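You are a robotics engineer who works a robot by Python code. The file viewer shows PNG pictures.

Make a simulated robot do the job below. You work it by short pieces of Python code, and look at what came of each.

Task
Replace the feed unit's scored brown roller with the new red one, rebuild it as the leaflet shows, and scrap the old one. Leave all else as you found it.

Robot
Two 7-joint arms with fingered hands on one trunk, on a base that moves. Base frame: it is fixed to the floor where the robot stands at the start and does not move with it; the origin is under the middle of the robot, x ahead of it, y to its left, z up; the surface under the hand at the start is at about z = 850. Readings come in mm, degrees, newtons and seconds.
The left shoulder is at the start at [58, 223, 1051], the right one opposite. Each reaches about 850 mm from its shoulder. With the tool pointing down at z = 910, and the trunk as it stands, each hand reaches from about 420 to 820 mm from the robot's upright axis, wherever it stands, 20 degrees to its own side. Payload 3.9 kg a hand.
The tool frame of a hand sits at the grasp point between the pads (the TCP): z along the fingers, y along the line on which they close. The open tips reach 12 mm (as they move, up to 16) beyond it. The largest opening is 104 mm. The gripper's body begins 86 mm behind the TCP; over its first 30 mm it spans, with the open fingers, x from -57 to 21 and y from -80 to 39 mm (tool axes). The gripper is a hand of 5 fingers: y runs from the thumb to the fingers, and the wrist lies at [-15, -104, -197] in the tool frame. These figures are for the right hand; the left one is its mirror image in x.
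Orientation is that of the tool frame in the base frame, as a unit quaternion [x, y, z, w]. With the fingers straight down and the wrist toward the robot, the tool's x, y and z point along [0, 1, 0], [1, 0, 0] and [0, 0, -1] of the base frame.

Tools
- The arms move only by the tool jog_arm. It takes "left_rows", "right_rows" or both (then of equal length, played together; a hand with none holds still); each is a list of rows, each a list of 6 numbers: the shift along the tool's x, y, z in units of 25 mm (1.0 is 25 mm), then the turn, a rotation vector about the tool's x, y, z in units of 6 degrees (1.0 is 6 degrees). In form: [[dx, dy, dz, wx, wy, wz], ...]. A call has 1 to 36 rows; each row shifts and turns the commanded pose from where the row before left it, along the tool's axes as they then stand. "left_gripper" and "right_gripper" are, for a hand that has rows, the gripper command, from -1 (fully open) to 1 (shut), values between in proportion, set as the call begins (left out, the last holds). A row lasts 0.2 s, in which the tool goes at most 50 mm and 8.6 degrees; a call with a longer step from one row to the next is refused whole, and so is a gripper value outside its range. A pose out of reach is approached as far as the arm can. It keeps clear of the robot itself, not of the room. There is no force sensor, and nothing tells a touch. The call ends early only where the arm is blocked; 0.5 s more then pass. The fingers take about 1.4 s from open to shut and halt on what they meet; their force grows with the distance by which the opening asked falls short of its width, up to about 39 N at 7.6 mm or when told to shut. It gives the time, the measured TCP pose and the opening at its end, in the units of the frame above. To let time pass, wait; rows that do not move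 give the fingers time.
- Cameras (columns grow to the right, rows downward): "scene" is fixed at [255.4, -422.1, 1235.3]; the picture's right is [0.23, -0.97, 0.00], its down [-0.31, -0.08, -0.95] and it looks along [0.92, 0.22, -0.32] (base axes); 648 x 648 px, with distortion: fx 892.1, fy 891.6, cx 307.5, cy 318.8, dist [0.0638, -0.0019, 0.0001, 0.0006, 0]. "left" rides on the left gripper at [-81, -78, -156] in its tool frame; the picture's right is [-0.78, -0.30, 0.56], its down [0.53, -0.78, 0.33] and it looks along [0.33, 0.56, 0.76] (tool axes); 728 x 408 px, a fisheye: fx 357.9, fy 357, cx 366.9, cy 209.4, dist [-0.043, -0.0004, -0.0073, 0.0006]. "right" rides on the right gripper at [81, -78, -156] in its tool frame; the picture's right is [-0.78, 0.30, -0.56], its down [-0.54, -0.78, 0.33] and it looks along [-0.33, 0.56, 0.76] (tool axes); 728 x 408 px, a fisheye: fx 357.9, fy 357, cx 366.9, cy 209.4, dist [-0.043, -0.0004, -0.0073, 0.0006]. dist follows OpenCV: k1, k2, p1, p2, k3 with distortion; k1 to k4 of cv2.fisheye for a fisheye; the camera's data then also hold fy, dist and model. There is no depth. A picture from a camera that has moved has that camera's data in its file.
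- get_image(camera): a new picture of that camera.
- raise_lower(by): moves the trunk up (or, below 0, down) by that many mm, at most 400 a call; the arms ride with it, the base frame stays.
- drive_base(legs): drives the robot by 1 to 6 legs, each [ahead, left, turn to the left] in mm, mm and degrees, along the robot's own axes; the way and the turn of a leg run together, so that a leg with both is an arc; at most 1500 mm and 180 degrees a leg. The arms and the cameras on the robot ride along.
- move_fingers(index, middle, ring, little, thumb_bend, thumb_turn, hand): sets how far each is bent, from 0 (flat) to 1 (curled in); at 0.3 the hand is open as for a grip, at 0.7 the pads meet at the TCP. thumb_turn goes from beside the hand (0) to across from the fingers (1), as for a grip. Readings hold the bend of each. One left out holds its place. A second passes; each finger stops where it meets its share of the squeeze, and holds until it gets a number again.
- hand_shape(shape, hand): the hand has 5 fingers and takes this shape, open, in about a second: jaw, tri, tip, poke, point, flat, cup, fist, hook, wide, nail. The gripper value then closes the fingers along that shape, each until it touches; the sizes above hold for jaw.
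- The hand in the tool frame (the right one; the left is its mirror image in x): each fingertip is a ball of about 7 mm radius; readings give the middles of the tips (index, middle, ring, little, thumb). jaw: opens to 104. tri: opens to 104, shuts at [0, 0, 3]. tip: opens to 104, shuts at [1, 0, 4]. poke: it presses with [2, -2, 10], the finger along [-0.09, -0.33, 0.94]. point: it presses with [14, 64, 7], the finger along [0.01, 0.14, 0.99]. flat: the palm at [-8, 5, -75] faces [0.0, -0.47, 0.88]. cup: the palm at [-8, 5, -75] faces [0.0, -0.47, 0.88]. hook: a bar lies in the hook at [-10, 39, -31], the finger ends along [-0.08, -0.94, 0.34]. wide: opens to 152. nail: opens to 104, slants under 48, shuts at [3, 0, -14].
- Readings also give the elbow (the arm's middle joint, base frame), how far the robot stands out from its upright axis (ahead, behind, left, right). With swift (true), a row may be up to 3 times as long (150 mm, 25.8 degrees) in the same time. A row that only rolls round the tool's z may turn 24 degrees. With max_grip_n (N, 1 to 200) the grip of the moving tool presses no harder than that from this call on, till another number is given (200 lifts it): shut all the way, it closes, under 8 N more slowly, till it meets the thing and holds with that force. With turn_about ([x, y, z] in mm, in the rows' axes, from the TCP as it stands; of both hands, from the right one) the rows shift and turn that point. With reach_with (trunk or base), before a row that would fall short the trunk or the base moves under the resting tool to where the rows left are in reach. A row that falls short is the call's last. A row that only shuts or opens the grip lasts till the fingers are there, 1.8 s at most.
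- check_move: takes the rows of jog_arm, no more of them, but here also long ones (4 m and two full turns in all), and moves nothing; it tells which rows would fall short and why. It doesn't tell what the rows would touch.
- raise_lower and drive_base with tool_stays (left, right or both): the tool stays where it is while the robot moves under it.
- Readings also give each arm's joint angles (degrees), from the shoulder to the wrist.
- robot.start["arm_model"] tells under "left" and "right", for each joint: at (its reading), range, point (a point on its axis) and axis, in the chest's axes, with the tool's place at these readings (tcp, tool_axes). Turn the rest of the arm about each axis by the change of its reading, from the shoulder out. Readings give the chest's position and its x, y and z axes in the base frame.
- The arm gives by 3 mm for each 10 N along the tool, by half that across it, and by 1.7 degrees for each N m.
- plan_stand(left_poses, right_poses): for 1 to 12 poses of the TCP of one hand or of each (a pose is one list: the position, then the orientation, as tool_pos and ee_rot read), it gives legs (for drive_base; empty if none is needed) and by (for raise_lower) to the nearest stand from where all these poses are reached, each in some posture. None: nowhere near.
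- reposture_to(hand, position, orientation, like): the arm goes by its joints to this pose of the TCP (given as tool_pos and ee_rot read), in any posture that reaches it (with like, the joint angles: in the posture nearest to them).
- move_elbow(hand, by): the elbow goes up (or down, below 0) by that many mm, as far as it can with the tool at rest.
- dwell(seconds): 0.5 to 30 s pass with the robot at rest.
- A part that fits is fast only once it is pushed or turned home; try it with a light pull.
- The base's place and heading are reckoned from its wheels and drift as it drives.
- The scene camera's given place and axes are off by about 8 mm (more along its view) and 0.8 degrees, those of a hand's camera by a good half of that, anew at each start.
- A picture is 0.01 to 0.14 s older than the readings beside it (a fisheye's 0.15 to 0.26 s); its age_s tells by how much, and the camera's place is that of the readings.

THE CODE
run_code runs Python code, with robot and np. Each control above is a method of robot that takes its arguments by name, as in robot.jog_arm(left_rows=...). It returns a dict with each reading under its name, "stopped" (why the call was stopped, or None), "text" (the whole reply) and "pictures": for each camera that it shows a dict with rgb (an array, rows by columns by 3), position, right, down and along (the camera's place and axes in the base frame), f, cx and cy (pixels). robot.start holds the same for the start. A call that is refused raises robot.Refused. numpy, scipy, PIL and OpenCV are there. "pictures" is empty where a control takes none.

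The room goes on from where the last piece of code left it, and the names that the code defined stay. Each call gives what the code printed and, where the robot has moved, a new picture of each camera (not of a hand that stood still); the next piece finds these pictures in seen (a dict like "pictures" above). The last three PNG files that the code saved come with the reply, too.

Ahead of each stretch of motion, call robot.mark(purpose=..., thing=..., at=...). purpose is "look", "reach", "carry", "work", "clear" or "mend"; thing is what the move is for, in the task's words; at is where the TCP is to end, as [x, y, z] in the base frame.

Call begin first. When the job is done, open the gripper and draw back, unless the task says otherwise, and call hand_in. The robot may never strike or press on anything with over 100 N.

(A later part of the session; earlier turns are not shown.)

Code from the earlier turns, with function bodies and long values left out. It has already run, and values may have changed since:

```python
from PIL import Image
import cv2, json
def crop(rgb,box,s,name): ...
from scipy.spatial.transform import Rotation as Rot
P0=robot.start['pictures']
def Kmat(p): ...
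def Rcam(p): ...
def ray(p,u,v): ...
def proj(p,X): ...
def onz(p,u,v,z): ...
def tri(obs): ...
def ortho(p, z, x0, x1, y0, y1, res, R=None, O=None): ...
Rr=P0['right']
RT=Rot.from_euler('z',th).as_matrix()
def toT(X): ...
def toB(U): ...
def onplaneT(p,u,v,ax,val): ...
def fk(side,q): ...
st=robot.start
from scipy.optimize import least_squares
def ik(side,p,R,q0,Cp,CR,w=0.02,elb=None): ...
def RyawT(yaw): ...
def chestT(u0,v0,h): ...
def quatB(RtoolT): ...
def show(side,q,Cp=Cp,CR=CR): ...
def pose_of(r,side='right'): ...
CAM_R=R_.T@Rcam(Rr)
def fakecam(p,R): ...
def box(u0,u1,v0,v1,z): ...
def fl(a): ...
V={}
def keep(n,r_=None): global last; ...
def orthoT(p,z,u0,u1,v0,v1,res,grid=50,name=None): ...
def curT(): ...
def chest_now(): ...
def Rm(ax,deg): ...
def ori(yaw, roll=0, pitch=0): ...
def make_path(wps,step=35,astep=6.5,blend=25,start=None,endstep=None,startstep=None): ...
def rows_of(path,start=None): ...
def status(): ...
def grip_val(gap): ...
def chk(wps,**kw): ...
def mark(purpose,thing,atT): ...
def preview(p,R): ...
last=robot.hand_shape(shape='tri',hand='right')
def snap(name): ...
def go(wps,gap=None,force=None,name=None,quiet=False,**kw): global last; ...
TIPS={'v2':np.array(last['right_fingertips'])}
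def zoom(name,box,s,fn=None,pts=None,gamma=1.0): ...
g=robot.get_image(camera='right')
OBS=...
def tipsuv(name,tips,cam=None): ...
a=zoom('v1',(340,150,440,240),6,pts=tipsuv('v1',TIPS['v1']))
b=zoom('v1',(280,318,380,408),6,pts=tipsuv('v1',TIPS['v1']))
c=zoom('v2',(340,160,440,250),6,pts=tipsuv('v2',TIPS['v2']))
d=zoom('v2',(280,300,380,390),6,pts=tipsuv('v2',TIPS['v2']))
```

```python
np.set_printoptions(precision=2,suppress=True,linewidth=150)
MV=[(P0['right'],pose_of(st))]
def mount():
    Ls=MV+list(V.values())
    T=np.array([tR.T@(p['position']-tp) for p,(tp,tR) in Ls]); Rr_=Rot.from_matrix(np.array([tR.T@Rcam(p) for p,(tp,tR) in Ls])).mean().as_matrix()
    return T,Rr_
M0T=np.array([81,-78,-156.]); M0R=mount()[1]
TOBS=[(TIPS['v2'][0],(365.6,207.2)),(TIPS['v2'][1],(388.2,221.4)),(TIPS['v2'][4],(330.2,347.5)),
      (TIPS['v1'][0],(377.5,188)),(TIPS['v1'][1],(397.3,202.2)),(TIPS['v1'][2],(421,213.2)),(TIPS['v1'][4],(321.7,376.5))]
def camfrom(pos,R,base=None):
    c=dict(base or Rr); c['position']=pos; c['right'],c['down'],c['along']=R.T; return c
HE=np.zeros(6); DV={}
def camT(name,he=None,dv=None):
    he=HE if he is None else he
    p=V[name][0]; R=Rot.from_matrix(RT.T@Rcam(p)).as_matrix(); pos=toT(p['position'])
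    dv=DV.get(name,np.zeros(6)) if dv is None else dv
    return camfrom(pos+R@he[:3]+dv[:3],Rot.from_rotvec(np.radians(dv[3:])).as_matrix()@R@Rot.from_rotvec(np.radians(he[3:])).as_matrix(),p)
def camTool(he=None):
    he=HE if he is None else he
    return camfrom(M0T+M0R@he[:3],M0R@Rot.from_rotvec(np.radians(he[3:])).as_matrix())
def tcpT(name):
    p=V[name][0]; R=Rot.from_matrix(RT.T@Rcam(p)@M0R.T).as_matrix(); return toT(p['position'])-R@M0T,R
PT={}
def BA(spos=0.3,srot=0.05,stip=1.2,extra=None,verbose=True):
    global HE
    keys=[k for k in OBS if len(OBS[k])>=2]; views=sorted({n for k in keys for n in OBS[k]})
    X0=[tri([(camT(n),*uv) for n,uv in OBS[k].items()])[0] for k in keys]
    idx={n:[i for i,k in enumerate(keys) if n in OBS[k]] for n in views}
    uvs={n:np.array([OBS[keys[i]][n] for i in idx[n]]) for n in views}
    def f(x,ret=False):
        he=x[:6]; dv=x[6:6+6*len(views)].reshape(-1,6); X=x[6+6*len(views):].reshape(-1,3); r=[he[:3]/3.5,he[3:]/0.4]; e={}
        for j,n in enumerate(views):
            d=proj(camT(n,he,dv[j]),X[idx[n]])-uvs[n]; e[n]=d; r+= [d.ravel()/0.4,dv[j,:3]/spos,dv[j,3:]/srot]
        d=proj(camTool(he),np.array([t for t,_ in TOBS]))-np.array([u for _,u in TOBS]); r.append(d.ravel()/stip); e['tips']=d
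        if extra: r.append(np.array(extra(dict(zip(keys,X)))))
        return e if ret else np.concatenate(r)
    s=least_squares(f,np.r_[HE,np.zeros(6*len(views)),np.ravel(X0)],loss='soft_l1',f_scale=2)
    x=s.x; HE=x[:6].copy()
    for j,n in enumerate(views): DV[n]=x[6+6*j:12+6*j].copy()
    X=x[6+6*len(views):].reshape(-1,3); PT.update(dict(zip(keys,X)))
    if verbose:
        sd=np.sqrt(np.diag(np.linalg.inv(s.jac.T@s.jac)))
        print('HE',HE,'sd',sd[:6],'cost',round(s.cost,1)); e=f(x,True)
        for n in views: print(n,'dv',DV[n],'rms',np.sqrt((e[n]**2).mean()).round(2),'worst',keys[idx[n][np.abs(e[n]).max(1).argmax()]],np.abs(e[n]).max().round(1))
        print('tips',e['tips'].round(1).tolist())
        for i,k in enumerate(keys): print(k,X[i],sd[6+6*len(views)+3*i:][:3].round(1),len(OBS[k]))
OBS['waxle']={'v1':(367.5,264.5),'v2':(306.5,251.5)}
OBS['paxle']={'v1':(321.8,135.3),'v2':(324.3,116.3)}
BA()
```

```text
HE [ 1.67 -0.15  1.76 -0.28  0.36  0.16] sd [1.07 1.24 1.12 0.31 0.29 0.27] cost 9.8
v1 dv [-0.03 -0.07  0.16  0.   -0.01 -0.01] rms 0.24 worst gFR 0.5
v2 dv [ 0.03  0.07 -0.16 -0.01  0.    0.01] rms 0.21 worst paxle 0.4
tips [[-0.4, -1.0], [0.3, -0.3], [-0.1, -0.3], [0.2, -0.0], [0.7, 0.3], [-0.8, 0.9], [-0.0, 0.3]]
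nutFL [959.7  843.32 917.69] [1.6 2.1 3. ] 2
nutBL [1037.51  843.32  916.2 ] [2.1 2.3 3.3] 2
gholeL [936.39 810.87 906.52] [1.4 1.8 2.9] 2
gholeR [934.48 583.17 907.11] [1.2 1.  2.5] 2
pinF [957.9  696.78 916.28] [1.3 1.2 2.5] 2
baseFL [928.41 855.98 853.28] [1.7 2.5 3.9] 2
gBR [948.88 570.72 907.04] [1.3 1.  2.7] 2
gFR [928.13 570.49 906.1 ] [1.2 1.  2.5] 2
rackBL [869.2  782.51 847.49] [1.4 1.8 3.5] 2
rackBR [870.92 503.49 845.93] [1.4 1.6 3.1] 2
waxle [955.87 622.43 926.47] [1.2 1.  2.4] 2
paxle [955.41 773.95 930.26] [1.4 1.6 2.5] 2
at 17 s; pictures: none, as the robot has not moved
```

```python
c2=camT('v2'); print('leaf corner',onz(c2,218,388,852),onz(c2,377,393,850),onz(camT('v1'),336,393,852),onz(camT('v1'),465,362,850))
LEAF=np.array([[897,488,850],[1043,488,1115],[1043,70,1115],[897,70,850.]])
def dleaf(P):
    P=np.atleast_2d(P); a=LEAF[0]; e1=LEAF[1]-a; e2=LEAF[3]-a
    s=np.clip((P-a)@e1/(e1@e1),0,1); t=np.clip((P-a)@e2/(e2@e2),0,1)
    return np.linalg.norm(P-(a+s[:,None]*e1+t[:,None]*e2),axis=1)
# rough hand: spheres in the tool frame (x,y,z,r)
HAND=np.array([[5,35,-50,20],[-15,38,-50,20],[-40,25,-70,18],[-45,15,-95,17],[0,15,-95,25],[-35,-15,-110,24],[0,-50,-55,16],[0,-50,-100,28],[-20,-45,-125,40],[-15,-70,-155,45],[-15,-104,-197,50],[81,-78,-156,25]])
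def clear(p,R,q0=None,v=True):
    c,r=chest_now(); q,e,pts=ik('right',p,R,q0 or last['right_joint angles'],c,r)
    H=HAND[:,:3]@R.T+p; fa=np.linspace(pts[3],pts[5],10)
    d1=(dleaf(H)-HAND[:,3]).min(); d2=(dleaf(fa)-np.linspace(68,50,10)).min()
    dw=min((1112-H[:,0]-HAND[:,3]).min(),(940-H[:,1]-HAND[:,3]).min())
    if v: print('p',np.array(p),'q',q.round(0),'err %.1f'%e,'elb',pts[3].round(0),'leaf hand %.0f arm %.0f wall %.0f'%(d1,d2,dw))
    return q
for ro in (0,-10,-15,-20): clear([998,622,930],ori(90,ro))
clear([998,622,985],ori(90,-15)); clear([998,772,930],ori(90,0)); clear([998,772,930],ori(90,-15));clear([998,697,890],ori(90,0))
for y in (-20,0,20):
    for ro in (0,-10): clear([1037,551,914],ori(y,ro))
clear([1037,843,914],ori(30)); clear([1037,843,914],ori(0)); clear([665,685,885],ori(90,-15)); clear([665,565,885],ori(90,0))
chk([([998,622,985],ori(90,-15))])
```

```text
leaf corner [904.56 485.18 852.  ] [1094.43  489.1   850.  ] [899.87 489.15 852.  ] [1122.02  418.49  850.  ]
p [998 622 930] q [ 81.  62. -40.  62.  91. -88. -43.] err 0.0 elb [ 792.  346. 1012.] leaf hand -6 arm -6 wall 49
p [998 622 930] q [ 88.  57. -46.  57.  84. -95. -42.] err 0.0 elb [ 796.  376. 1026.] leaf hand 27 arm 19 wall 49
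p [998 622 930] q [ 91.  55. -49.  54.  80. -98. -42.] err 0.0 elb [ 797.  392. 1033.] leaf hand 45 arm 30 wall 49
p [998 622 930] q [  94.   52.  -52.   51.   77. -101.  -42.] err 0.0 elb [ 798.  409. 1041.] leaf hand 64 arm 43 wall 49
p [998 622 985] q [ 100.   52.  -50.   49.   78. -104.  -43.] err 0.0 elb [ 797.  410. 1064.] leaf hand 72 arm 54 wall 49
p [998 772 930] q [ 95.  38. -47.  36.  81. -83. -46.] err 0.0 elb [ 785.  487. 1041.] leaf hand 133 arm 84 wall 49
p [998 772 930] q [107.  23. -55.   7.  71. -88. -55.] err 7.5 elb [ 748.  563. 1100.] leaf hand 189 arm 154 wall 49
p [998 697 890] q [ 82.  52. -43.  54.  86. -82. -43.] err 0.0 elb [794. 403. 999.] leaf hand 56 arm 19 wall 49
p [1037  551  914] q [  78.   65.  -47.   83.   39. -103.   72.] err 0.0 elb [ 788.  329. 1006.] leaf hand 15 arm 61 wall 20
p [1037  551  914] q [  82.   61.  -52.   79.   33. -108.   67.] err 0.0 elb [ 793.  356. 1008.] leaf hand 33 arm 65 wall 20
p [1037  551  914] q [ 74.  71. -46.  86.  48. -90.  56.] err 0.0 elb [ 779.  294. 1013.] leaf hand 4 arm 55 wall 17
p [1037  551  914] q [ 79.  66. -50.  83.  41. -98.  51.] err 0.0 elb [ 787.  324. 1011.] leaf hand 26 arm 62 wall 17
p [1037  551  914] q [ 73.  76. -46.  86.  60. -78.  36.] err 0.0 elb [ 771.  269. 1022.] leaf hand -11 arm 36 wall 14
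p [1037  551  914] q [ 77.  71. -48.  83.  53. -88.  32.] err 0.0 elb [ 782.  301. 1016.] leaf hand 11 arm 48 wall 14
p [1037  843  914] q [ 98.  26. -62.  30.  51. -68.  23.] err 0.0 elb [ 758.  554. 1054.] leaf hand 250 arm 157 wall 15
p [1037  843  914] q [104.  12. -75.   8.  47. -71.  50.] err 3.4 elb [ 709.  619. 1081.] leaf hand 295 arm 231 wall -9
p [665 685 885] q [ 76.  56. -51. 126.  81. -93.  25.] err 0.0 elb [791. 379. 984.] leaf hand 285 arm 90 wall 185
p [665 565 885] q [ 93. 100. -76. 142.  97. -58.   4.] err 17.7 elb [ 702.  165. 1059.] leaf hand 223 arm 204 wall 317
6 rows: every row is in reach
right fingertips at the last pose, as now bent (base frame): [[1190.0, -23.0, 972.0], [1205.0, -34.0, 972.0], [1199.0, -69.0, 1042.0], [1209.0, -75.0, 1048.0], [1150.0, -96.0, 995.0]]
at 17 s; pictures: scene
```

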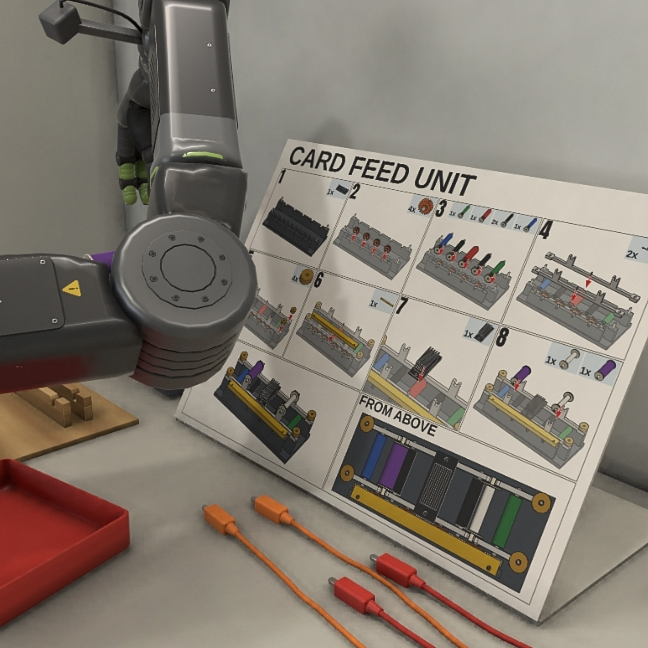

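```python
mark('reach','white spool',[998,622,985])
last=robot.raise_lower(by=140,tool_stays='right'); status(); print(last['chest axes'],last['trunk travel left (down, up)'],last['stands out'],last['robot x, y, heading'])
for p_,R_ in [([998,622,930],ori(90,-15)),([998,622,985],ori(90,-15)),([998,772,930],ori(90,0)),([998,697,890],ori(90,0)),([1037,551,914],ori(0,-10)),([1037,843,914],ori(30)),([665,685,885],ori(90,-15)),([665,565,885],ori(90,0)),([663,372,900],ori(60))]: clear(p_,R_)
snap('v2b')
```

```text
t 19.8 TCP [ 935.25  574.77 1052.5 ] yaw/roll/pitch [72.03 -0.23 -0.03] gap 71.2 stopped None
  q [64.7, 77.1, -47.8, 86.9, 91.8, -69.9, -14.3] elbow [ 745.14  236.09 1171.8 ] chest [ 246.05  472.44 1199.  ]
  tips [[9.2, 41.3, 4.1], [-9.0, 42.3, 4.5], [-25.0, -6.1, -54.8], [-36.5, -7.7, -60.9], [0.4, -43.0, 3.1]] [0.43, 0.43, 0.95, 0.96, 0.42, 0.99]
[[0.9583, 0.2848, -0.0224], [-0.2849, 0.9586, 0.0014], [0.0219, 0.005, 0.9997]] [-314.0, 77.0] [557.0, 360.0, 383.0, 601.0] [493.0, 258.0, 16.5]
p [998 622 930] q [ 74.  47. -58.  38.  85. -79. -53.] err 0.0 elb [ 765.  398. 1140.] leaf hand 45 arm 40 wall 49
p [998 622 985] q [ 80.  48. -58.  40.  84. -85. -50.] err 0.0 elb [ 769.  397. 1163.] leaf hand 72 arm 68 wall 49
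p [998 772 930] q [ 82.  26. -51.   7.  88. -67. -67.] err 14.5 elb [ 732.  517. 1161.] leaf hand 133 arm 119 wall 49
p [998 697 890] q [ 71.  39. -50.  26.  92. -68. -64.] err 0.1 elb [ 752.  440. 1116.] leaf hand 56 arm 43 wall 49
p [1037  551  914] q [ 61.  59. -57.  70.  37. -79.  59.] err 0.0 elb [ 759.  322. 1114.] leaf hand 26 arm 73 wall 17
p [1037  843  914] q [ 82.  16. -71.   7.  62. -45.  18.] err 27.4 elb [ 696.  568. 1152.] leaf hand 250 arm 212 wall 15
p [665 685 885] q [ 54.  53. -63. 115.  63. -75.  17.] err 0.0 elb [ 749.  341. 1079.] leaf hand 285 arm 172 wall 185
p [665 565 885] q [ 42.  89. -68. 135.  58. -36.  17.] err 0.0 elb [ 714.  177. 1183.] leaf hand 223 arm 252 wall 317
p [663 372 900] q [  62.  131. -109.  142.   53.  -13.   20.] err 16.1 elb [ 537.   62. 1291.] leaf hand 204 arm 291 wall 384
at 20 s; pictures: scene, left
```

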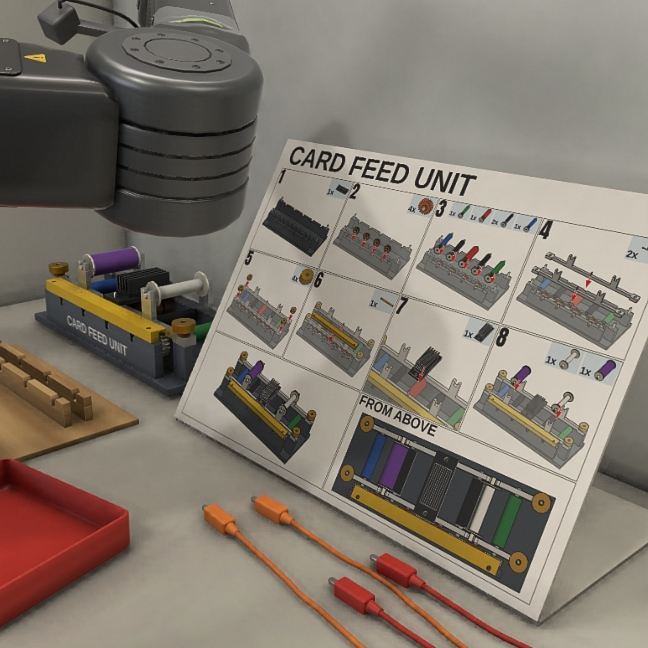

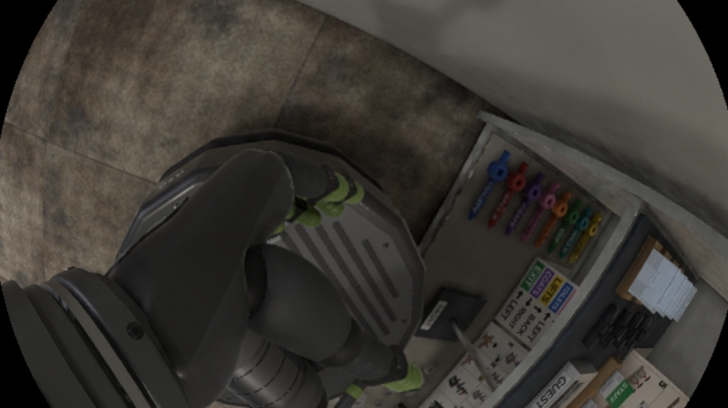

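```python
SC2=seen['scene']; LL2=seen['left']
print('left tcp',toT(last['left_tool_pos']),'elbow',toT(last['left_elbow']))
ax=toT([493,258,0]); print('axis',ax)
a=ortho(LL2,200,-100,700,150,1050,1,RT,np.zeros(3)).copy(); b=ortho(LL2,20,-100,700,150,1050,1,RT,np.zeros(3)).copy()
for im in (a,b):
    cv2.circle(im,(int(1050-ax[1]),int(700-ax[0])),275,(255,255,0),1); cv2.line(im,(0,700-534),(900,700-534),(0,255,255)); cv2.line(im,(1050-940,0),(1050-940,800),(0,255,255))
Image.fromarray(np.hstack([a,b])).save('a.png')
c0,r0=chest_now()
tests=[('white',[998,622,930],ori(90,-15)),('purple',[998,772,930],ori(90,0)),('purpleUp',[998,772,980],ori(90,0)),('roller',[998,697,890],ori(90,0)),('nutBR',[1037,551,914],ori(0,-10)),('nutBL',[1037,843,914],ori(30)),('railB',[1037,697,900],ori(0)),('rackW',[665,685,885],ori(90,-15)),('new',[665,565,885],ori(90,0)),('tray',[663,372,900],ori(90)),('railPark',[735,650,860],ori(0)),('guardPark',[895,697,860],ori(0)),('nutPark',[800,850,862],ori(30)),('nutPark2',[700,830,862],ori(0,-10))]
for du,dv,dh in [(0,70,0),(0,60,8),(0,80,5)]:
    Rz=Rm('z',dh); c=Rz@(c0-ax)+ax+[du,dv,0]; r_=Rz@r0; print('--',du,dv,dh,'shoulder',r_@[37.7,-223,0]+c)
    for n,p_,R_ in tests:
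        q,e,pts=ik('right',p_,R_,last['right_joint angles'],c,r_); fa=np.linspace(pts[3],pts[5],10)
        print('  ',n,q.round(0),round(e,1),pts[3].round(0),round((dleaf(fa)-np.linspace(68,50,10)).min()))
```

```text
left tcp [226.15 774.84 504.8 ] elbow [-19.78 599.01 894.1 ]
axis [256.72 493.67   0.  ]
-- 0 70 0 shoulder [ 443.95  432.95 1197.84]
   white [ 68.  59. -55.  50.  89. -80. -53.] 0.0 [ 765.  399. 1135.] 40
   purple [ 74.  40. -51.  30.  91. -70. -59.] 0.0 [ 757.  505. 1131.] 109
   purpleUp [ 78.  42. -52.  33.  90. -74. -55.] 0.0 [ 762.  499. 1152.] 120
   roller [ 61.  52. -48.  43.  96. -68. -61.] 0.0 [ 758.  429. 1103.] 40
   nutBR [ 54.  70. -55.  78.  41. -75.  59.] 0.0 [ 748.  331. 1129.] 75
   nutBL [ 77.  29. -67.  27.  57. -52.  23.] 0.0 [ 737.  568. 1136.] 196
   railB [ 62.  51. -57.  63.  37. -72.  63.] 0.0 [ 758.  434. 1101.] 120
   rackW [ 48.  67. -60. 125.  65. -70.  17.] 0.0 [ 745.  339. 1106.] 189
   new [ 52. 103. -86. 138.  66. -24.   5.] 0.0 [ 671.  198. 1234.] 252
   tray [  90.  145. -112.  130.  112.  -52.  -69.] 0.0 [ 443.  105. 1198.] 261
   railPark [  30.   58.  -50.  129.   22. -106.  103.] 0.0 [ 718.  345. 1040.] 180
   guardPark [ 45.  56. -52.  97.  29. -87.  85.] 0.0 [ 739.  383. 1063.] 162
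   nutPark [ 51.  38. -57.  92.  26. -81.  66.] 0.0 [ 724.  483. 1035.] 172
   nutPark2 [  65.   26.  -79.   93.   35. -113.  106.] 0.0 [ 712.  570. 1066.] 211
-- 0 60 8 shoulder [ 460.32  450.27 1197.84]
   white [ 58.  73. -52.  59.  95. -76. -49.] 0.0 [ 777.  382. 1147.] 38
   purple [ 65.  55. -48.  45.  94. -68. -52.] 0.0 [ 779.  475. 1121.] 96
   purpleUp [ 70.  57. -49.  47.  93. -73. -49.] 0.0 [ 783.  474. 1141.] 108
   roller [ 51.  65. -45.  53. 103. -63. -57.] 0.0 [ 774.  407. 1112.] 35
   nutBR [ 49.  84. -58.  84.  48. -70.  66.] 0.0 [ 763.  326. 1169.] 75
   nutBL [ 71.  45. -61.  44.  52. -56.  31.] 0.0 [ 767.  540. 1121.] 168
   railB [ 55.  63. -53.  71.  40. -72.  68.] 0.0 [ 776.  423. 1112.] 113
   rackW [ 45.  78. -61. 130.  64. -63.  23.] 0.0 [ 767.  347. 1142.] 186
   new [  64.  114. -102.  141.   61.  -22.    6.] 0.0 [ 674.  205. 1245.] 252
   tray [  57.  145. -115.  130.  151.  -29. -106.] 0.1 [ 524.  158. 1334.] 261
   railPark [  28.   69.  -53.  133.   27. -103.  115.] 0.0 [ 755.  360. 1085.] 170
   guardPark [ 40.  68. -51. 102.  33. -84.  93.] 0.0 [ 765.  383. 1096.] 158
   nutPark [ 47.  47. -53.  98.  27. -82.  70.] 0.0 [ 748.  484. 1043.] 156
   nutPark2 [  66.   35.  -81.   98.   40. -113.  113.] 0.0 [ 737.  583. 1082.] 201
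-- 0 80 5 shoulder [ 454.63  459.76 1197.84]
   white [ 60.  70. -52.  58.  93. -78. -51.] 0.0 [ 771.  390. 1143.] 39
   purple [ 66.  53. -49.  44.  94. -69. -54.] 0.0 [ 773.  482. 1121.] 99
   purpleUp [ 71.  54. -50.  46.  93. -74. -50.] 0.0 [ 777.  480. 1141.] 111
   roller [ 53.  63. -45.  52. 102. -65. -58.] 0.0 [ 767.  416. 1108.] 37
   nutBR [ 49.  81. -57.  83.  47. -71.  64.] 0.0 [ 754.  331. 1160.] 76
   nutBL [ 71.  43. -61.  45.  52. -56.  30.] 0.0 [ 763.  543. 1120.] 171
   railB [ 56.  61. -53.  71.  40. -72.  67.] 0.0 [ 769.  427. 1108.] 116
   rackW [ 45.  77. -61. 130.  65. -63.  20.] 0.0 [ 756.  344. 1139.] 195
   new [ 60. 113. -98. 140.  67. -20.  -0.] 0.0 [ 661.  210. 1252.] 252
   tray [  63.  145. -113.  128.  141.  -35.  -98.] 0.1 [ 496.  154. 1312.] 261
   railPark [  28.   68.  -53.  134.   26. -102.  112.] 0.0 [ 743.  355. 1082.] 179
   guardPark [ 40.  66. -51. 102.  33. -84.  90.] 0.0 [ 755.  383. 1090.] 161
   nutPark [ 47.  46. -53.  99.  27. -81.  69.] 0.0 [ 741.  483. 1040.] 160
   nutPark2 [  66.   34.  -82.  100.   40. -113.  113.] 0.0 [ 736.  582. 1081.] 201
at 20 s; pictures: a.png
```

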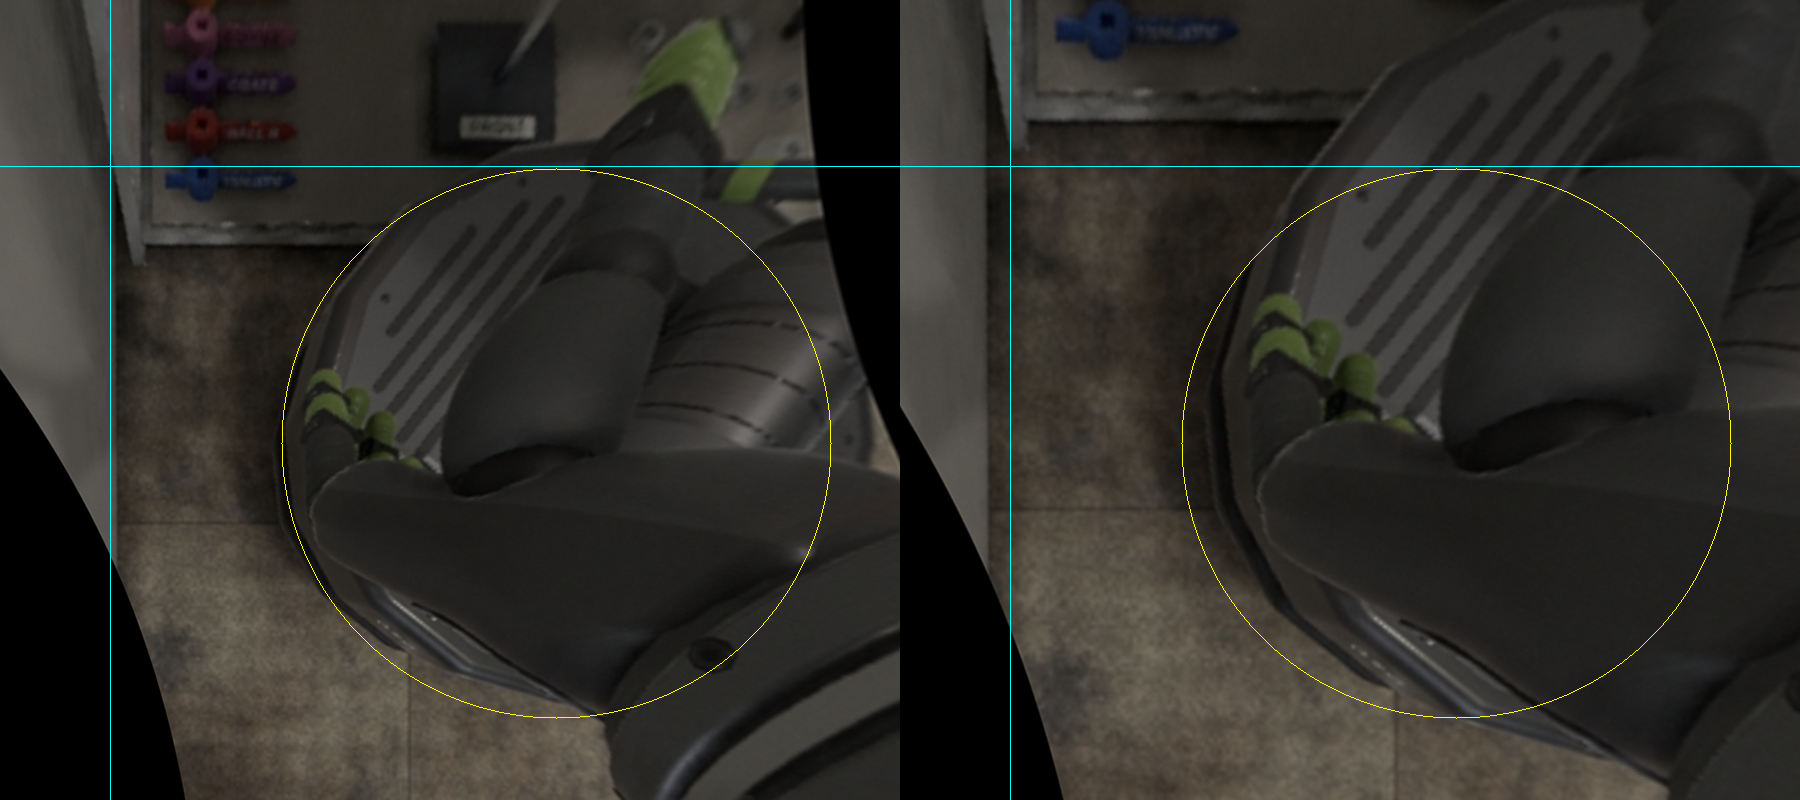

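```python
print('left cam',toT(LL2['position']))
pl,Rl=pose_of(last,'left'); print(toT(np.array(last['left_fingertips'])@Rl.T+pl))
mark('reach','purple spool',[928,685,1052])
last=robot.drive_base(legs=[[58,48,3]]); status(); print(toT(list(last['robot x, y, heading'][:2])+[0]),last['robot x, y, heading'])
snap('v3'); TIPS['v3']=np.array(last['right_fingertips'])
def pts_of(name,keys=None): 
    return proj(camT(name),np.array([PT[k] for k in (keys or PT)]))
zoom('v3',(230,90,430,400),4,'a.png',pts=pts_of('v3'),gamma=0.7)
```

```text
left cam [141.56 860.44 655.7 ]
[[214.09 801.1  453.98]
 [208.96 786.1  448.1 ]
 [198.83 772.73 444.95]
 [177.4  762.38 451.63]
 [244.97 752.47 556.1 ]]
t 21.5 TCP [ 927.22  684.51 1053.  ] yaw/roll/pitch [75.1   0.02 -0.11] gap 71.2 stopped None
  q [64.7, 77.2, -47.8, 86.8, 91.9, -69.9, -14.4] elbow [ 756.17  336.33 1172.7 ] chest [ 244.61  547.04 1199.9 ]
  tips [[9.2, 41.3, 4.1], [-9.0, 42.3, 4.5], [-25.0, -6.1, -54.8], [-36.5, -7.7, -60.9], [0.4, -43.0, 3.1]] [0.43, 0.43, 0.95, 0.96, 0.42, 0.99]
[258.69 570.02   0.  ] [538.3, 319.5, 19.5]
at 22 s; pictures: scene, right, left, a.png
```

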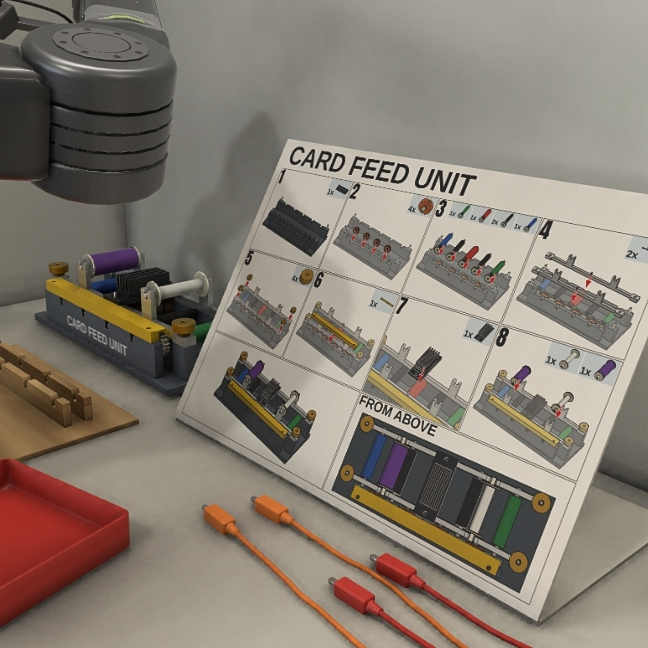

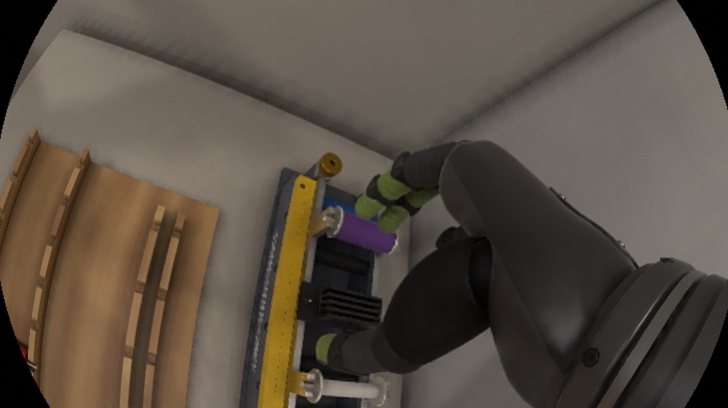

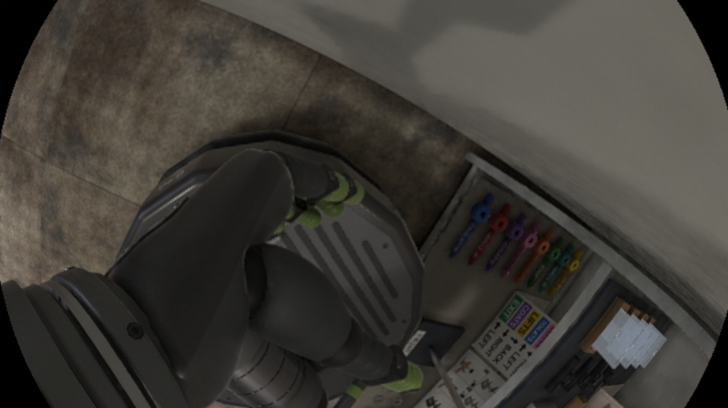

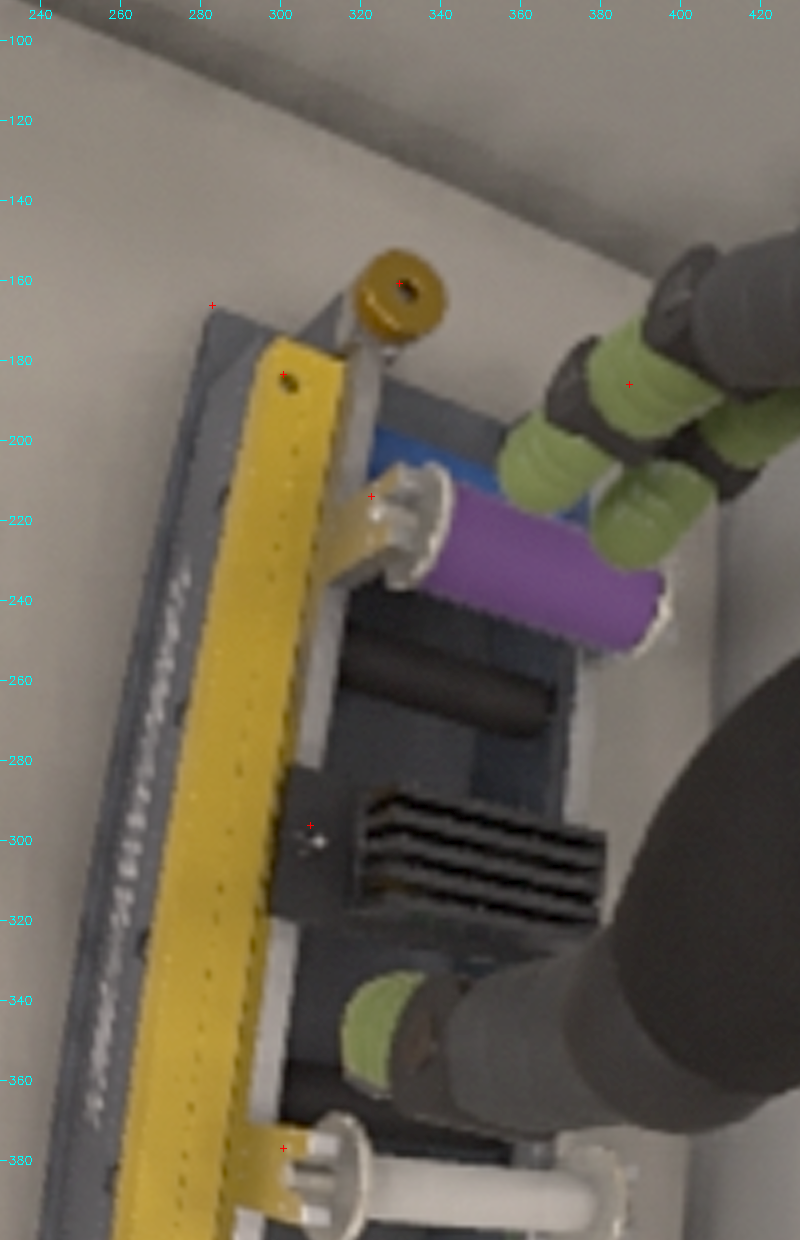

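```python
LL3=seen['left']; print(toT(LL3['position']),last['left_joint angles'],last['stands out'])
print([toT(onz(LL3,*uv,0)).round(0) for uv in [(200,2),(320,52),(400,103),(462,158)]])
print([toT(onz(LL2,*uv,0)).round(0) for uv in [(300,2),(380,44),(440,84)]])
zoom(LL3,(150,0,550,220),3,'a.png',gamma=0.6)
zoom('v3',(270,145,410,260),8,'b.png',gamma=0.7)
zoom('v3',(270,275,410,408),8,'c.png',gamma=0.6)
```

```text
[120.18 929.54 655.5 ] [-22.0, 10.5, 2.9, 67.8, 63.6, -38.1, 55.6] [557.0, 360.0, 383.0, 602.0]
[array([-59., 962.,   0.]), array([189., 966.,   0.]), array([373., 953.,   0.]), array([562., 921.,   0.])]
[array([136., 965.,   0.]), array([305., 957.,   0.]), array([452., 944.,   0.])]
at 22 s; pictures: a.png, b.png, c.png
```

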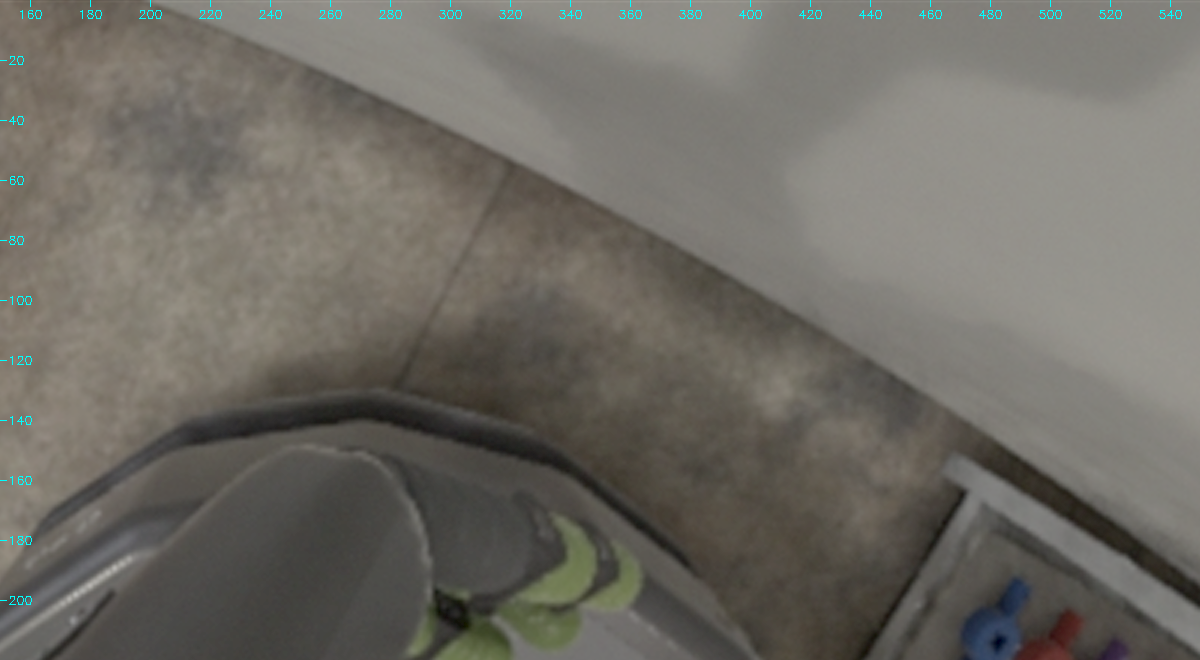

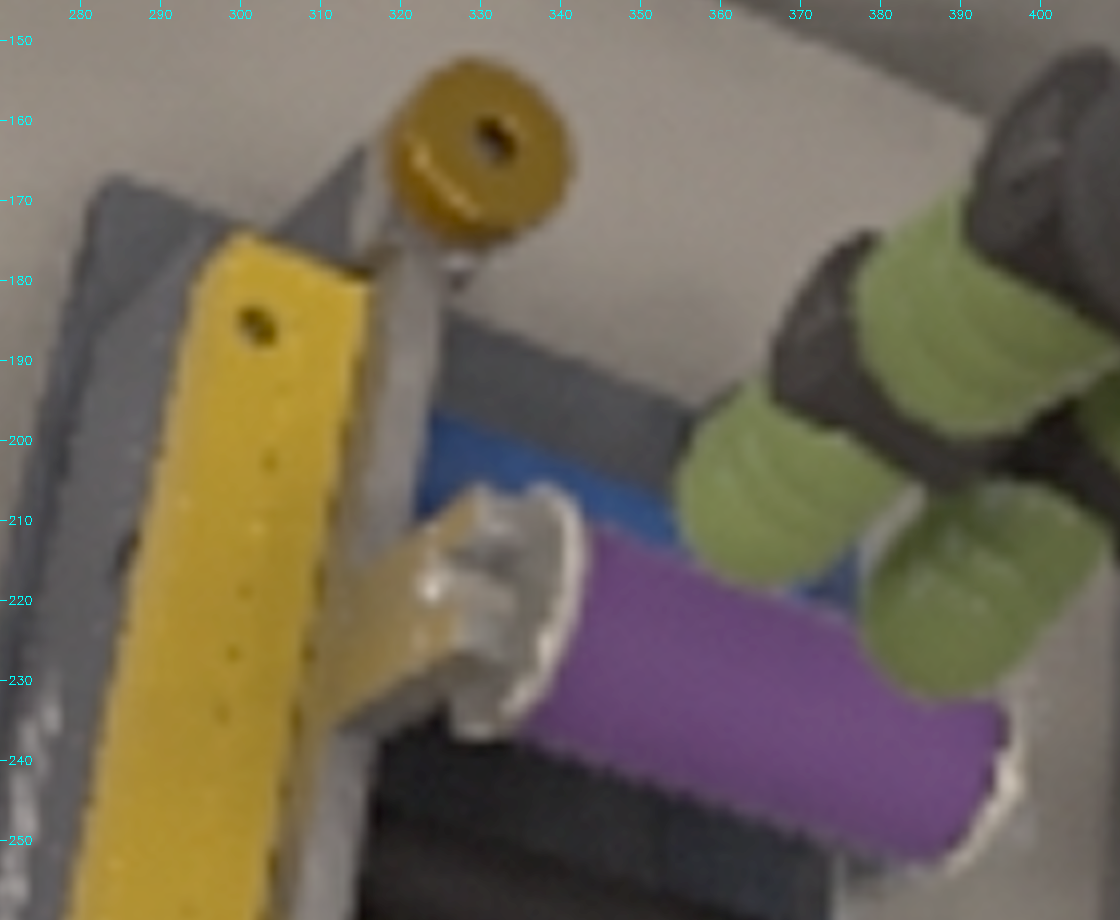

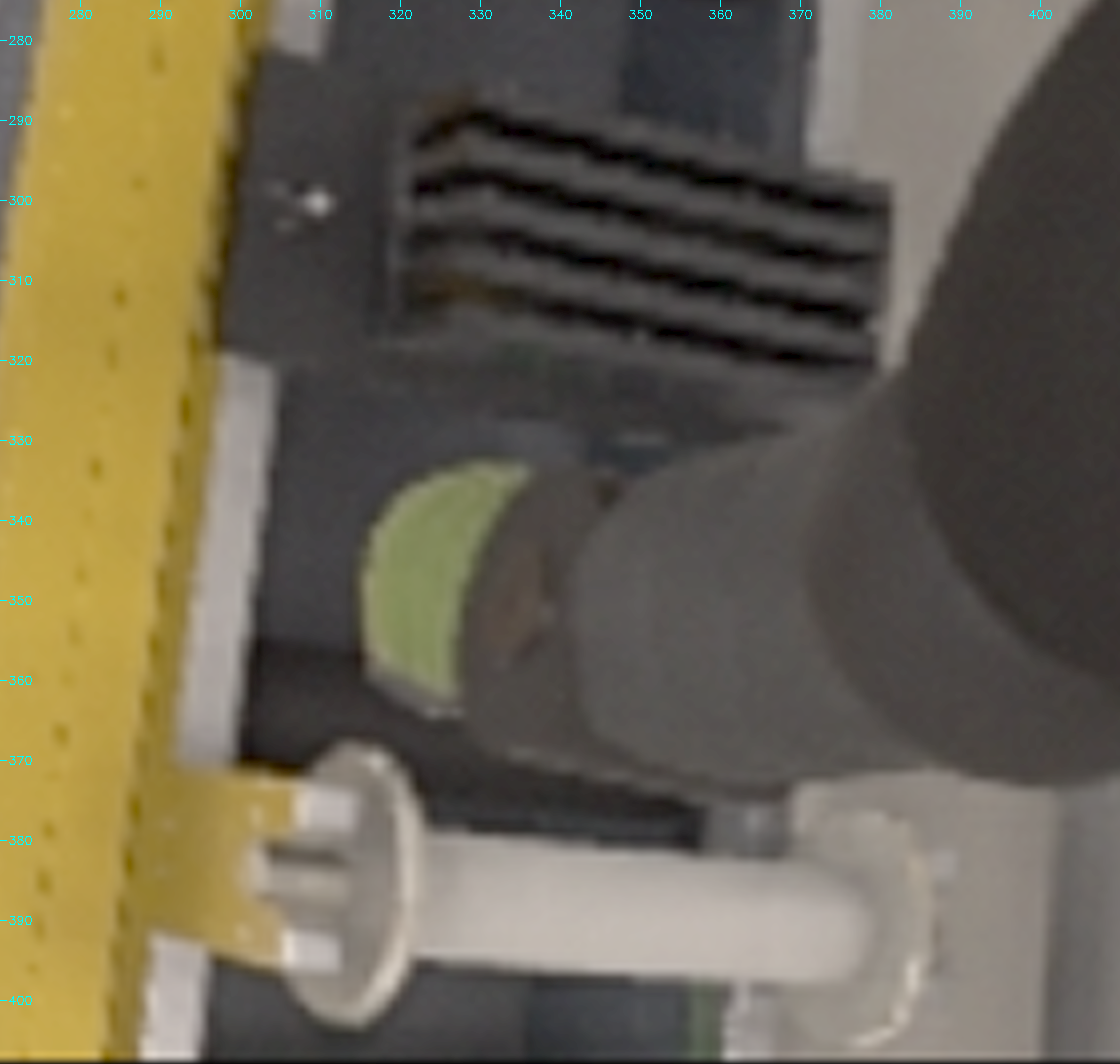

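```python
mark('reach','purple spool',[998,771,975])
clear([998,771,975],ori(90))
go([([998,771,975],ori(90.3))],gap=52,name='v4'); TIPS['v4']=np.array(last['right_fingertips'])
print(tcpT('v4')[0],tcpT('v3')[0])
zoom('v4',(220,130,440,408),4,'a.png',pts=pts_of('v4'),gamma=0.7)
```

```text
p [998 771 975] q [ 74.  49. -51.  40.  92. -74. -53.] err 0.0 elb [ 769.  489. 1143.] leaf hand 140 arm 114 wall 49
t 23.2 TCP [998.52 772.29 972.8 ] yaw/roll/pitch [90.46 -0.22 -0.07] gap 51.5 stopped None
  q [72.9, 49.3, -48.7, 40.8, 90.2, -74.4, -52.8] elbow [ 767.28  490.64 1141.9 ] chest [ 245.03  549.4  1200.1 ]
  tips [[7.2, 32.7, 4.1], [-8.8, 33.1, 3.2], [-25.0, -6.1, -54.8], [-36.6, -8.0, -62.1], [0.0, -33.4, 2.5]] [0.5, 0.5, 0.95, 0.96, 0.51, 1.0]
[996.37 773.42 972.62] [ 925.82  685.14 1053.76]
at 23 s; pictures: scene, right, a.png
```

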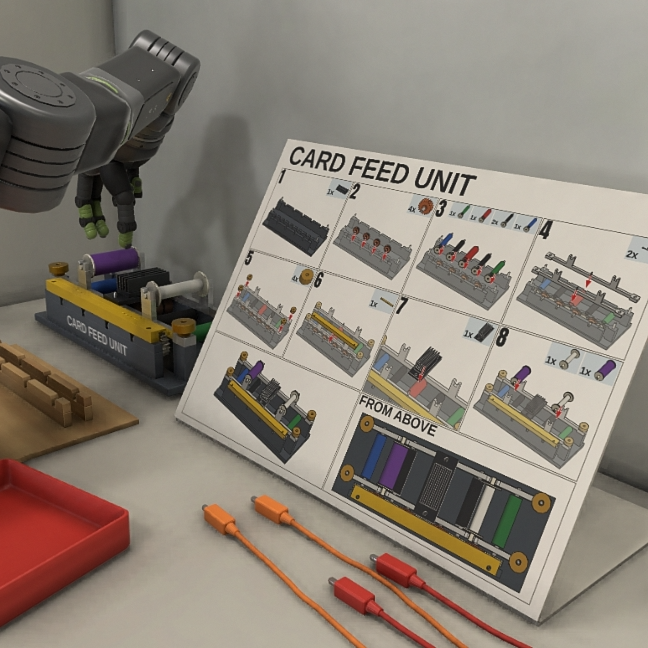

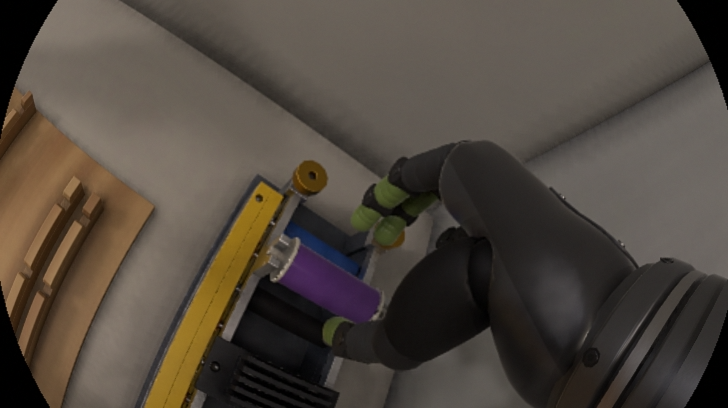

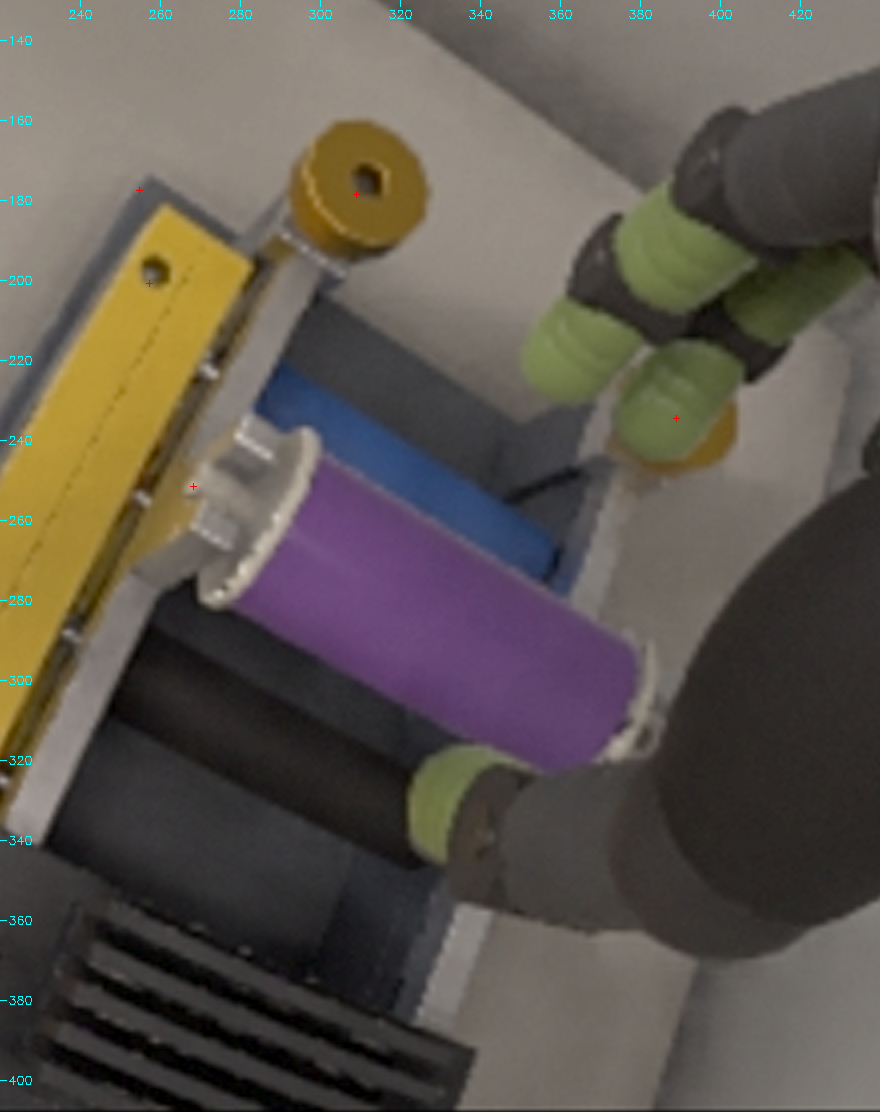

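```python
zoom('v4',(235,150,355,290),8,'a.png',gamma=0.7)
zoom('v4',(130,290,350,408),6,'b.png',gamma=0.55)
zoom('v4',(310,195,420,360),6,'c.png',gamma=0.7)
```

```text
at 23 s; pictures: a.png, b.png, c.png
```

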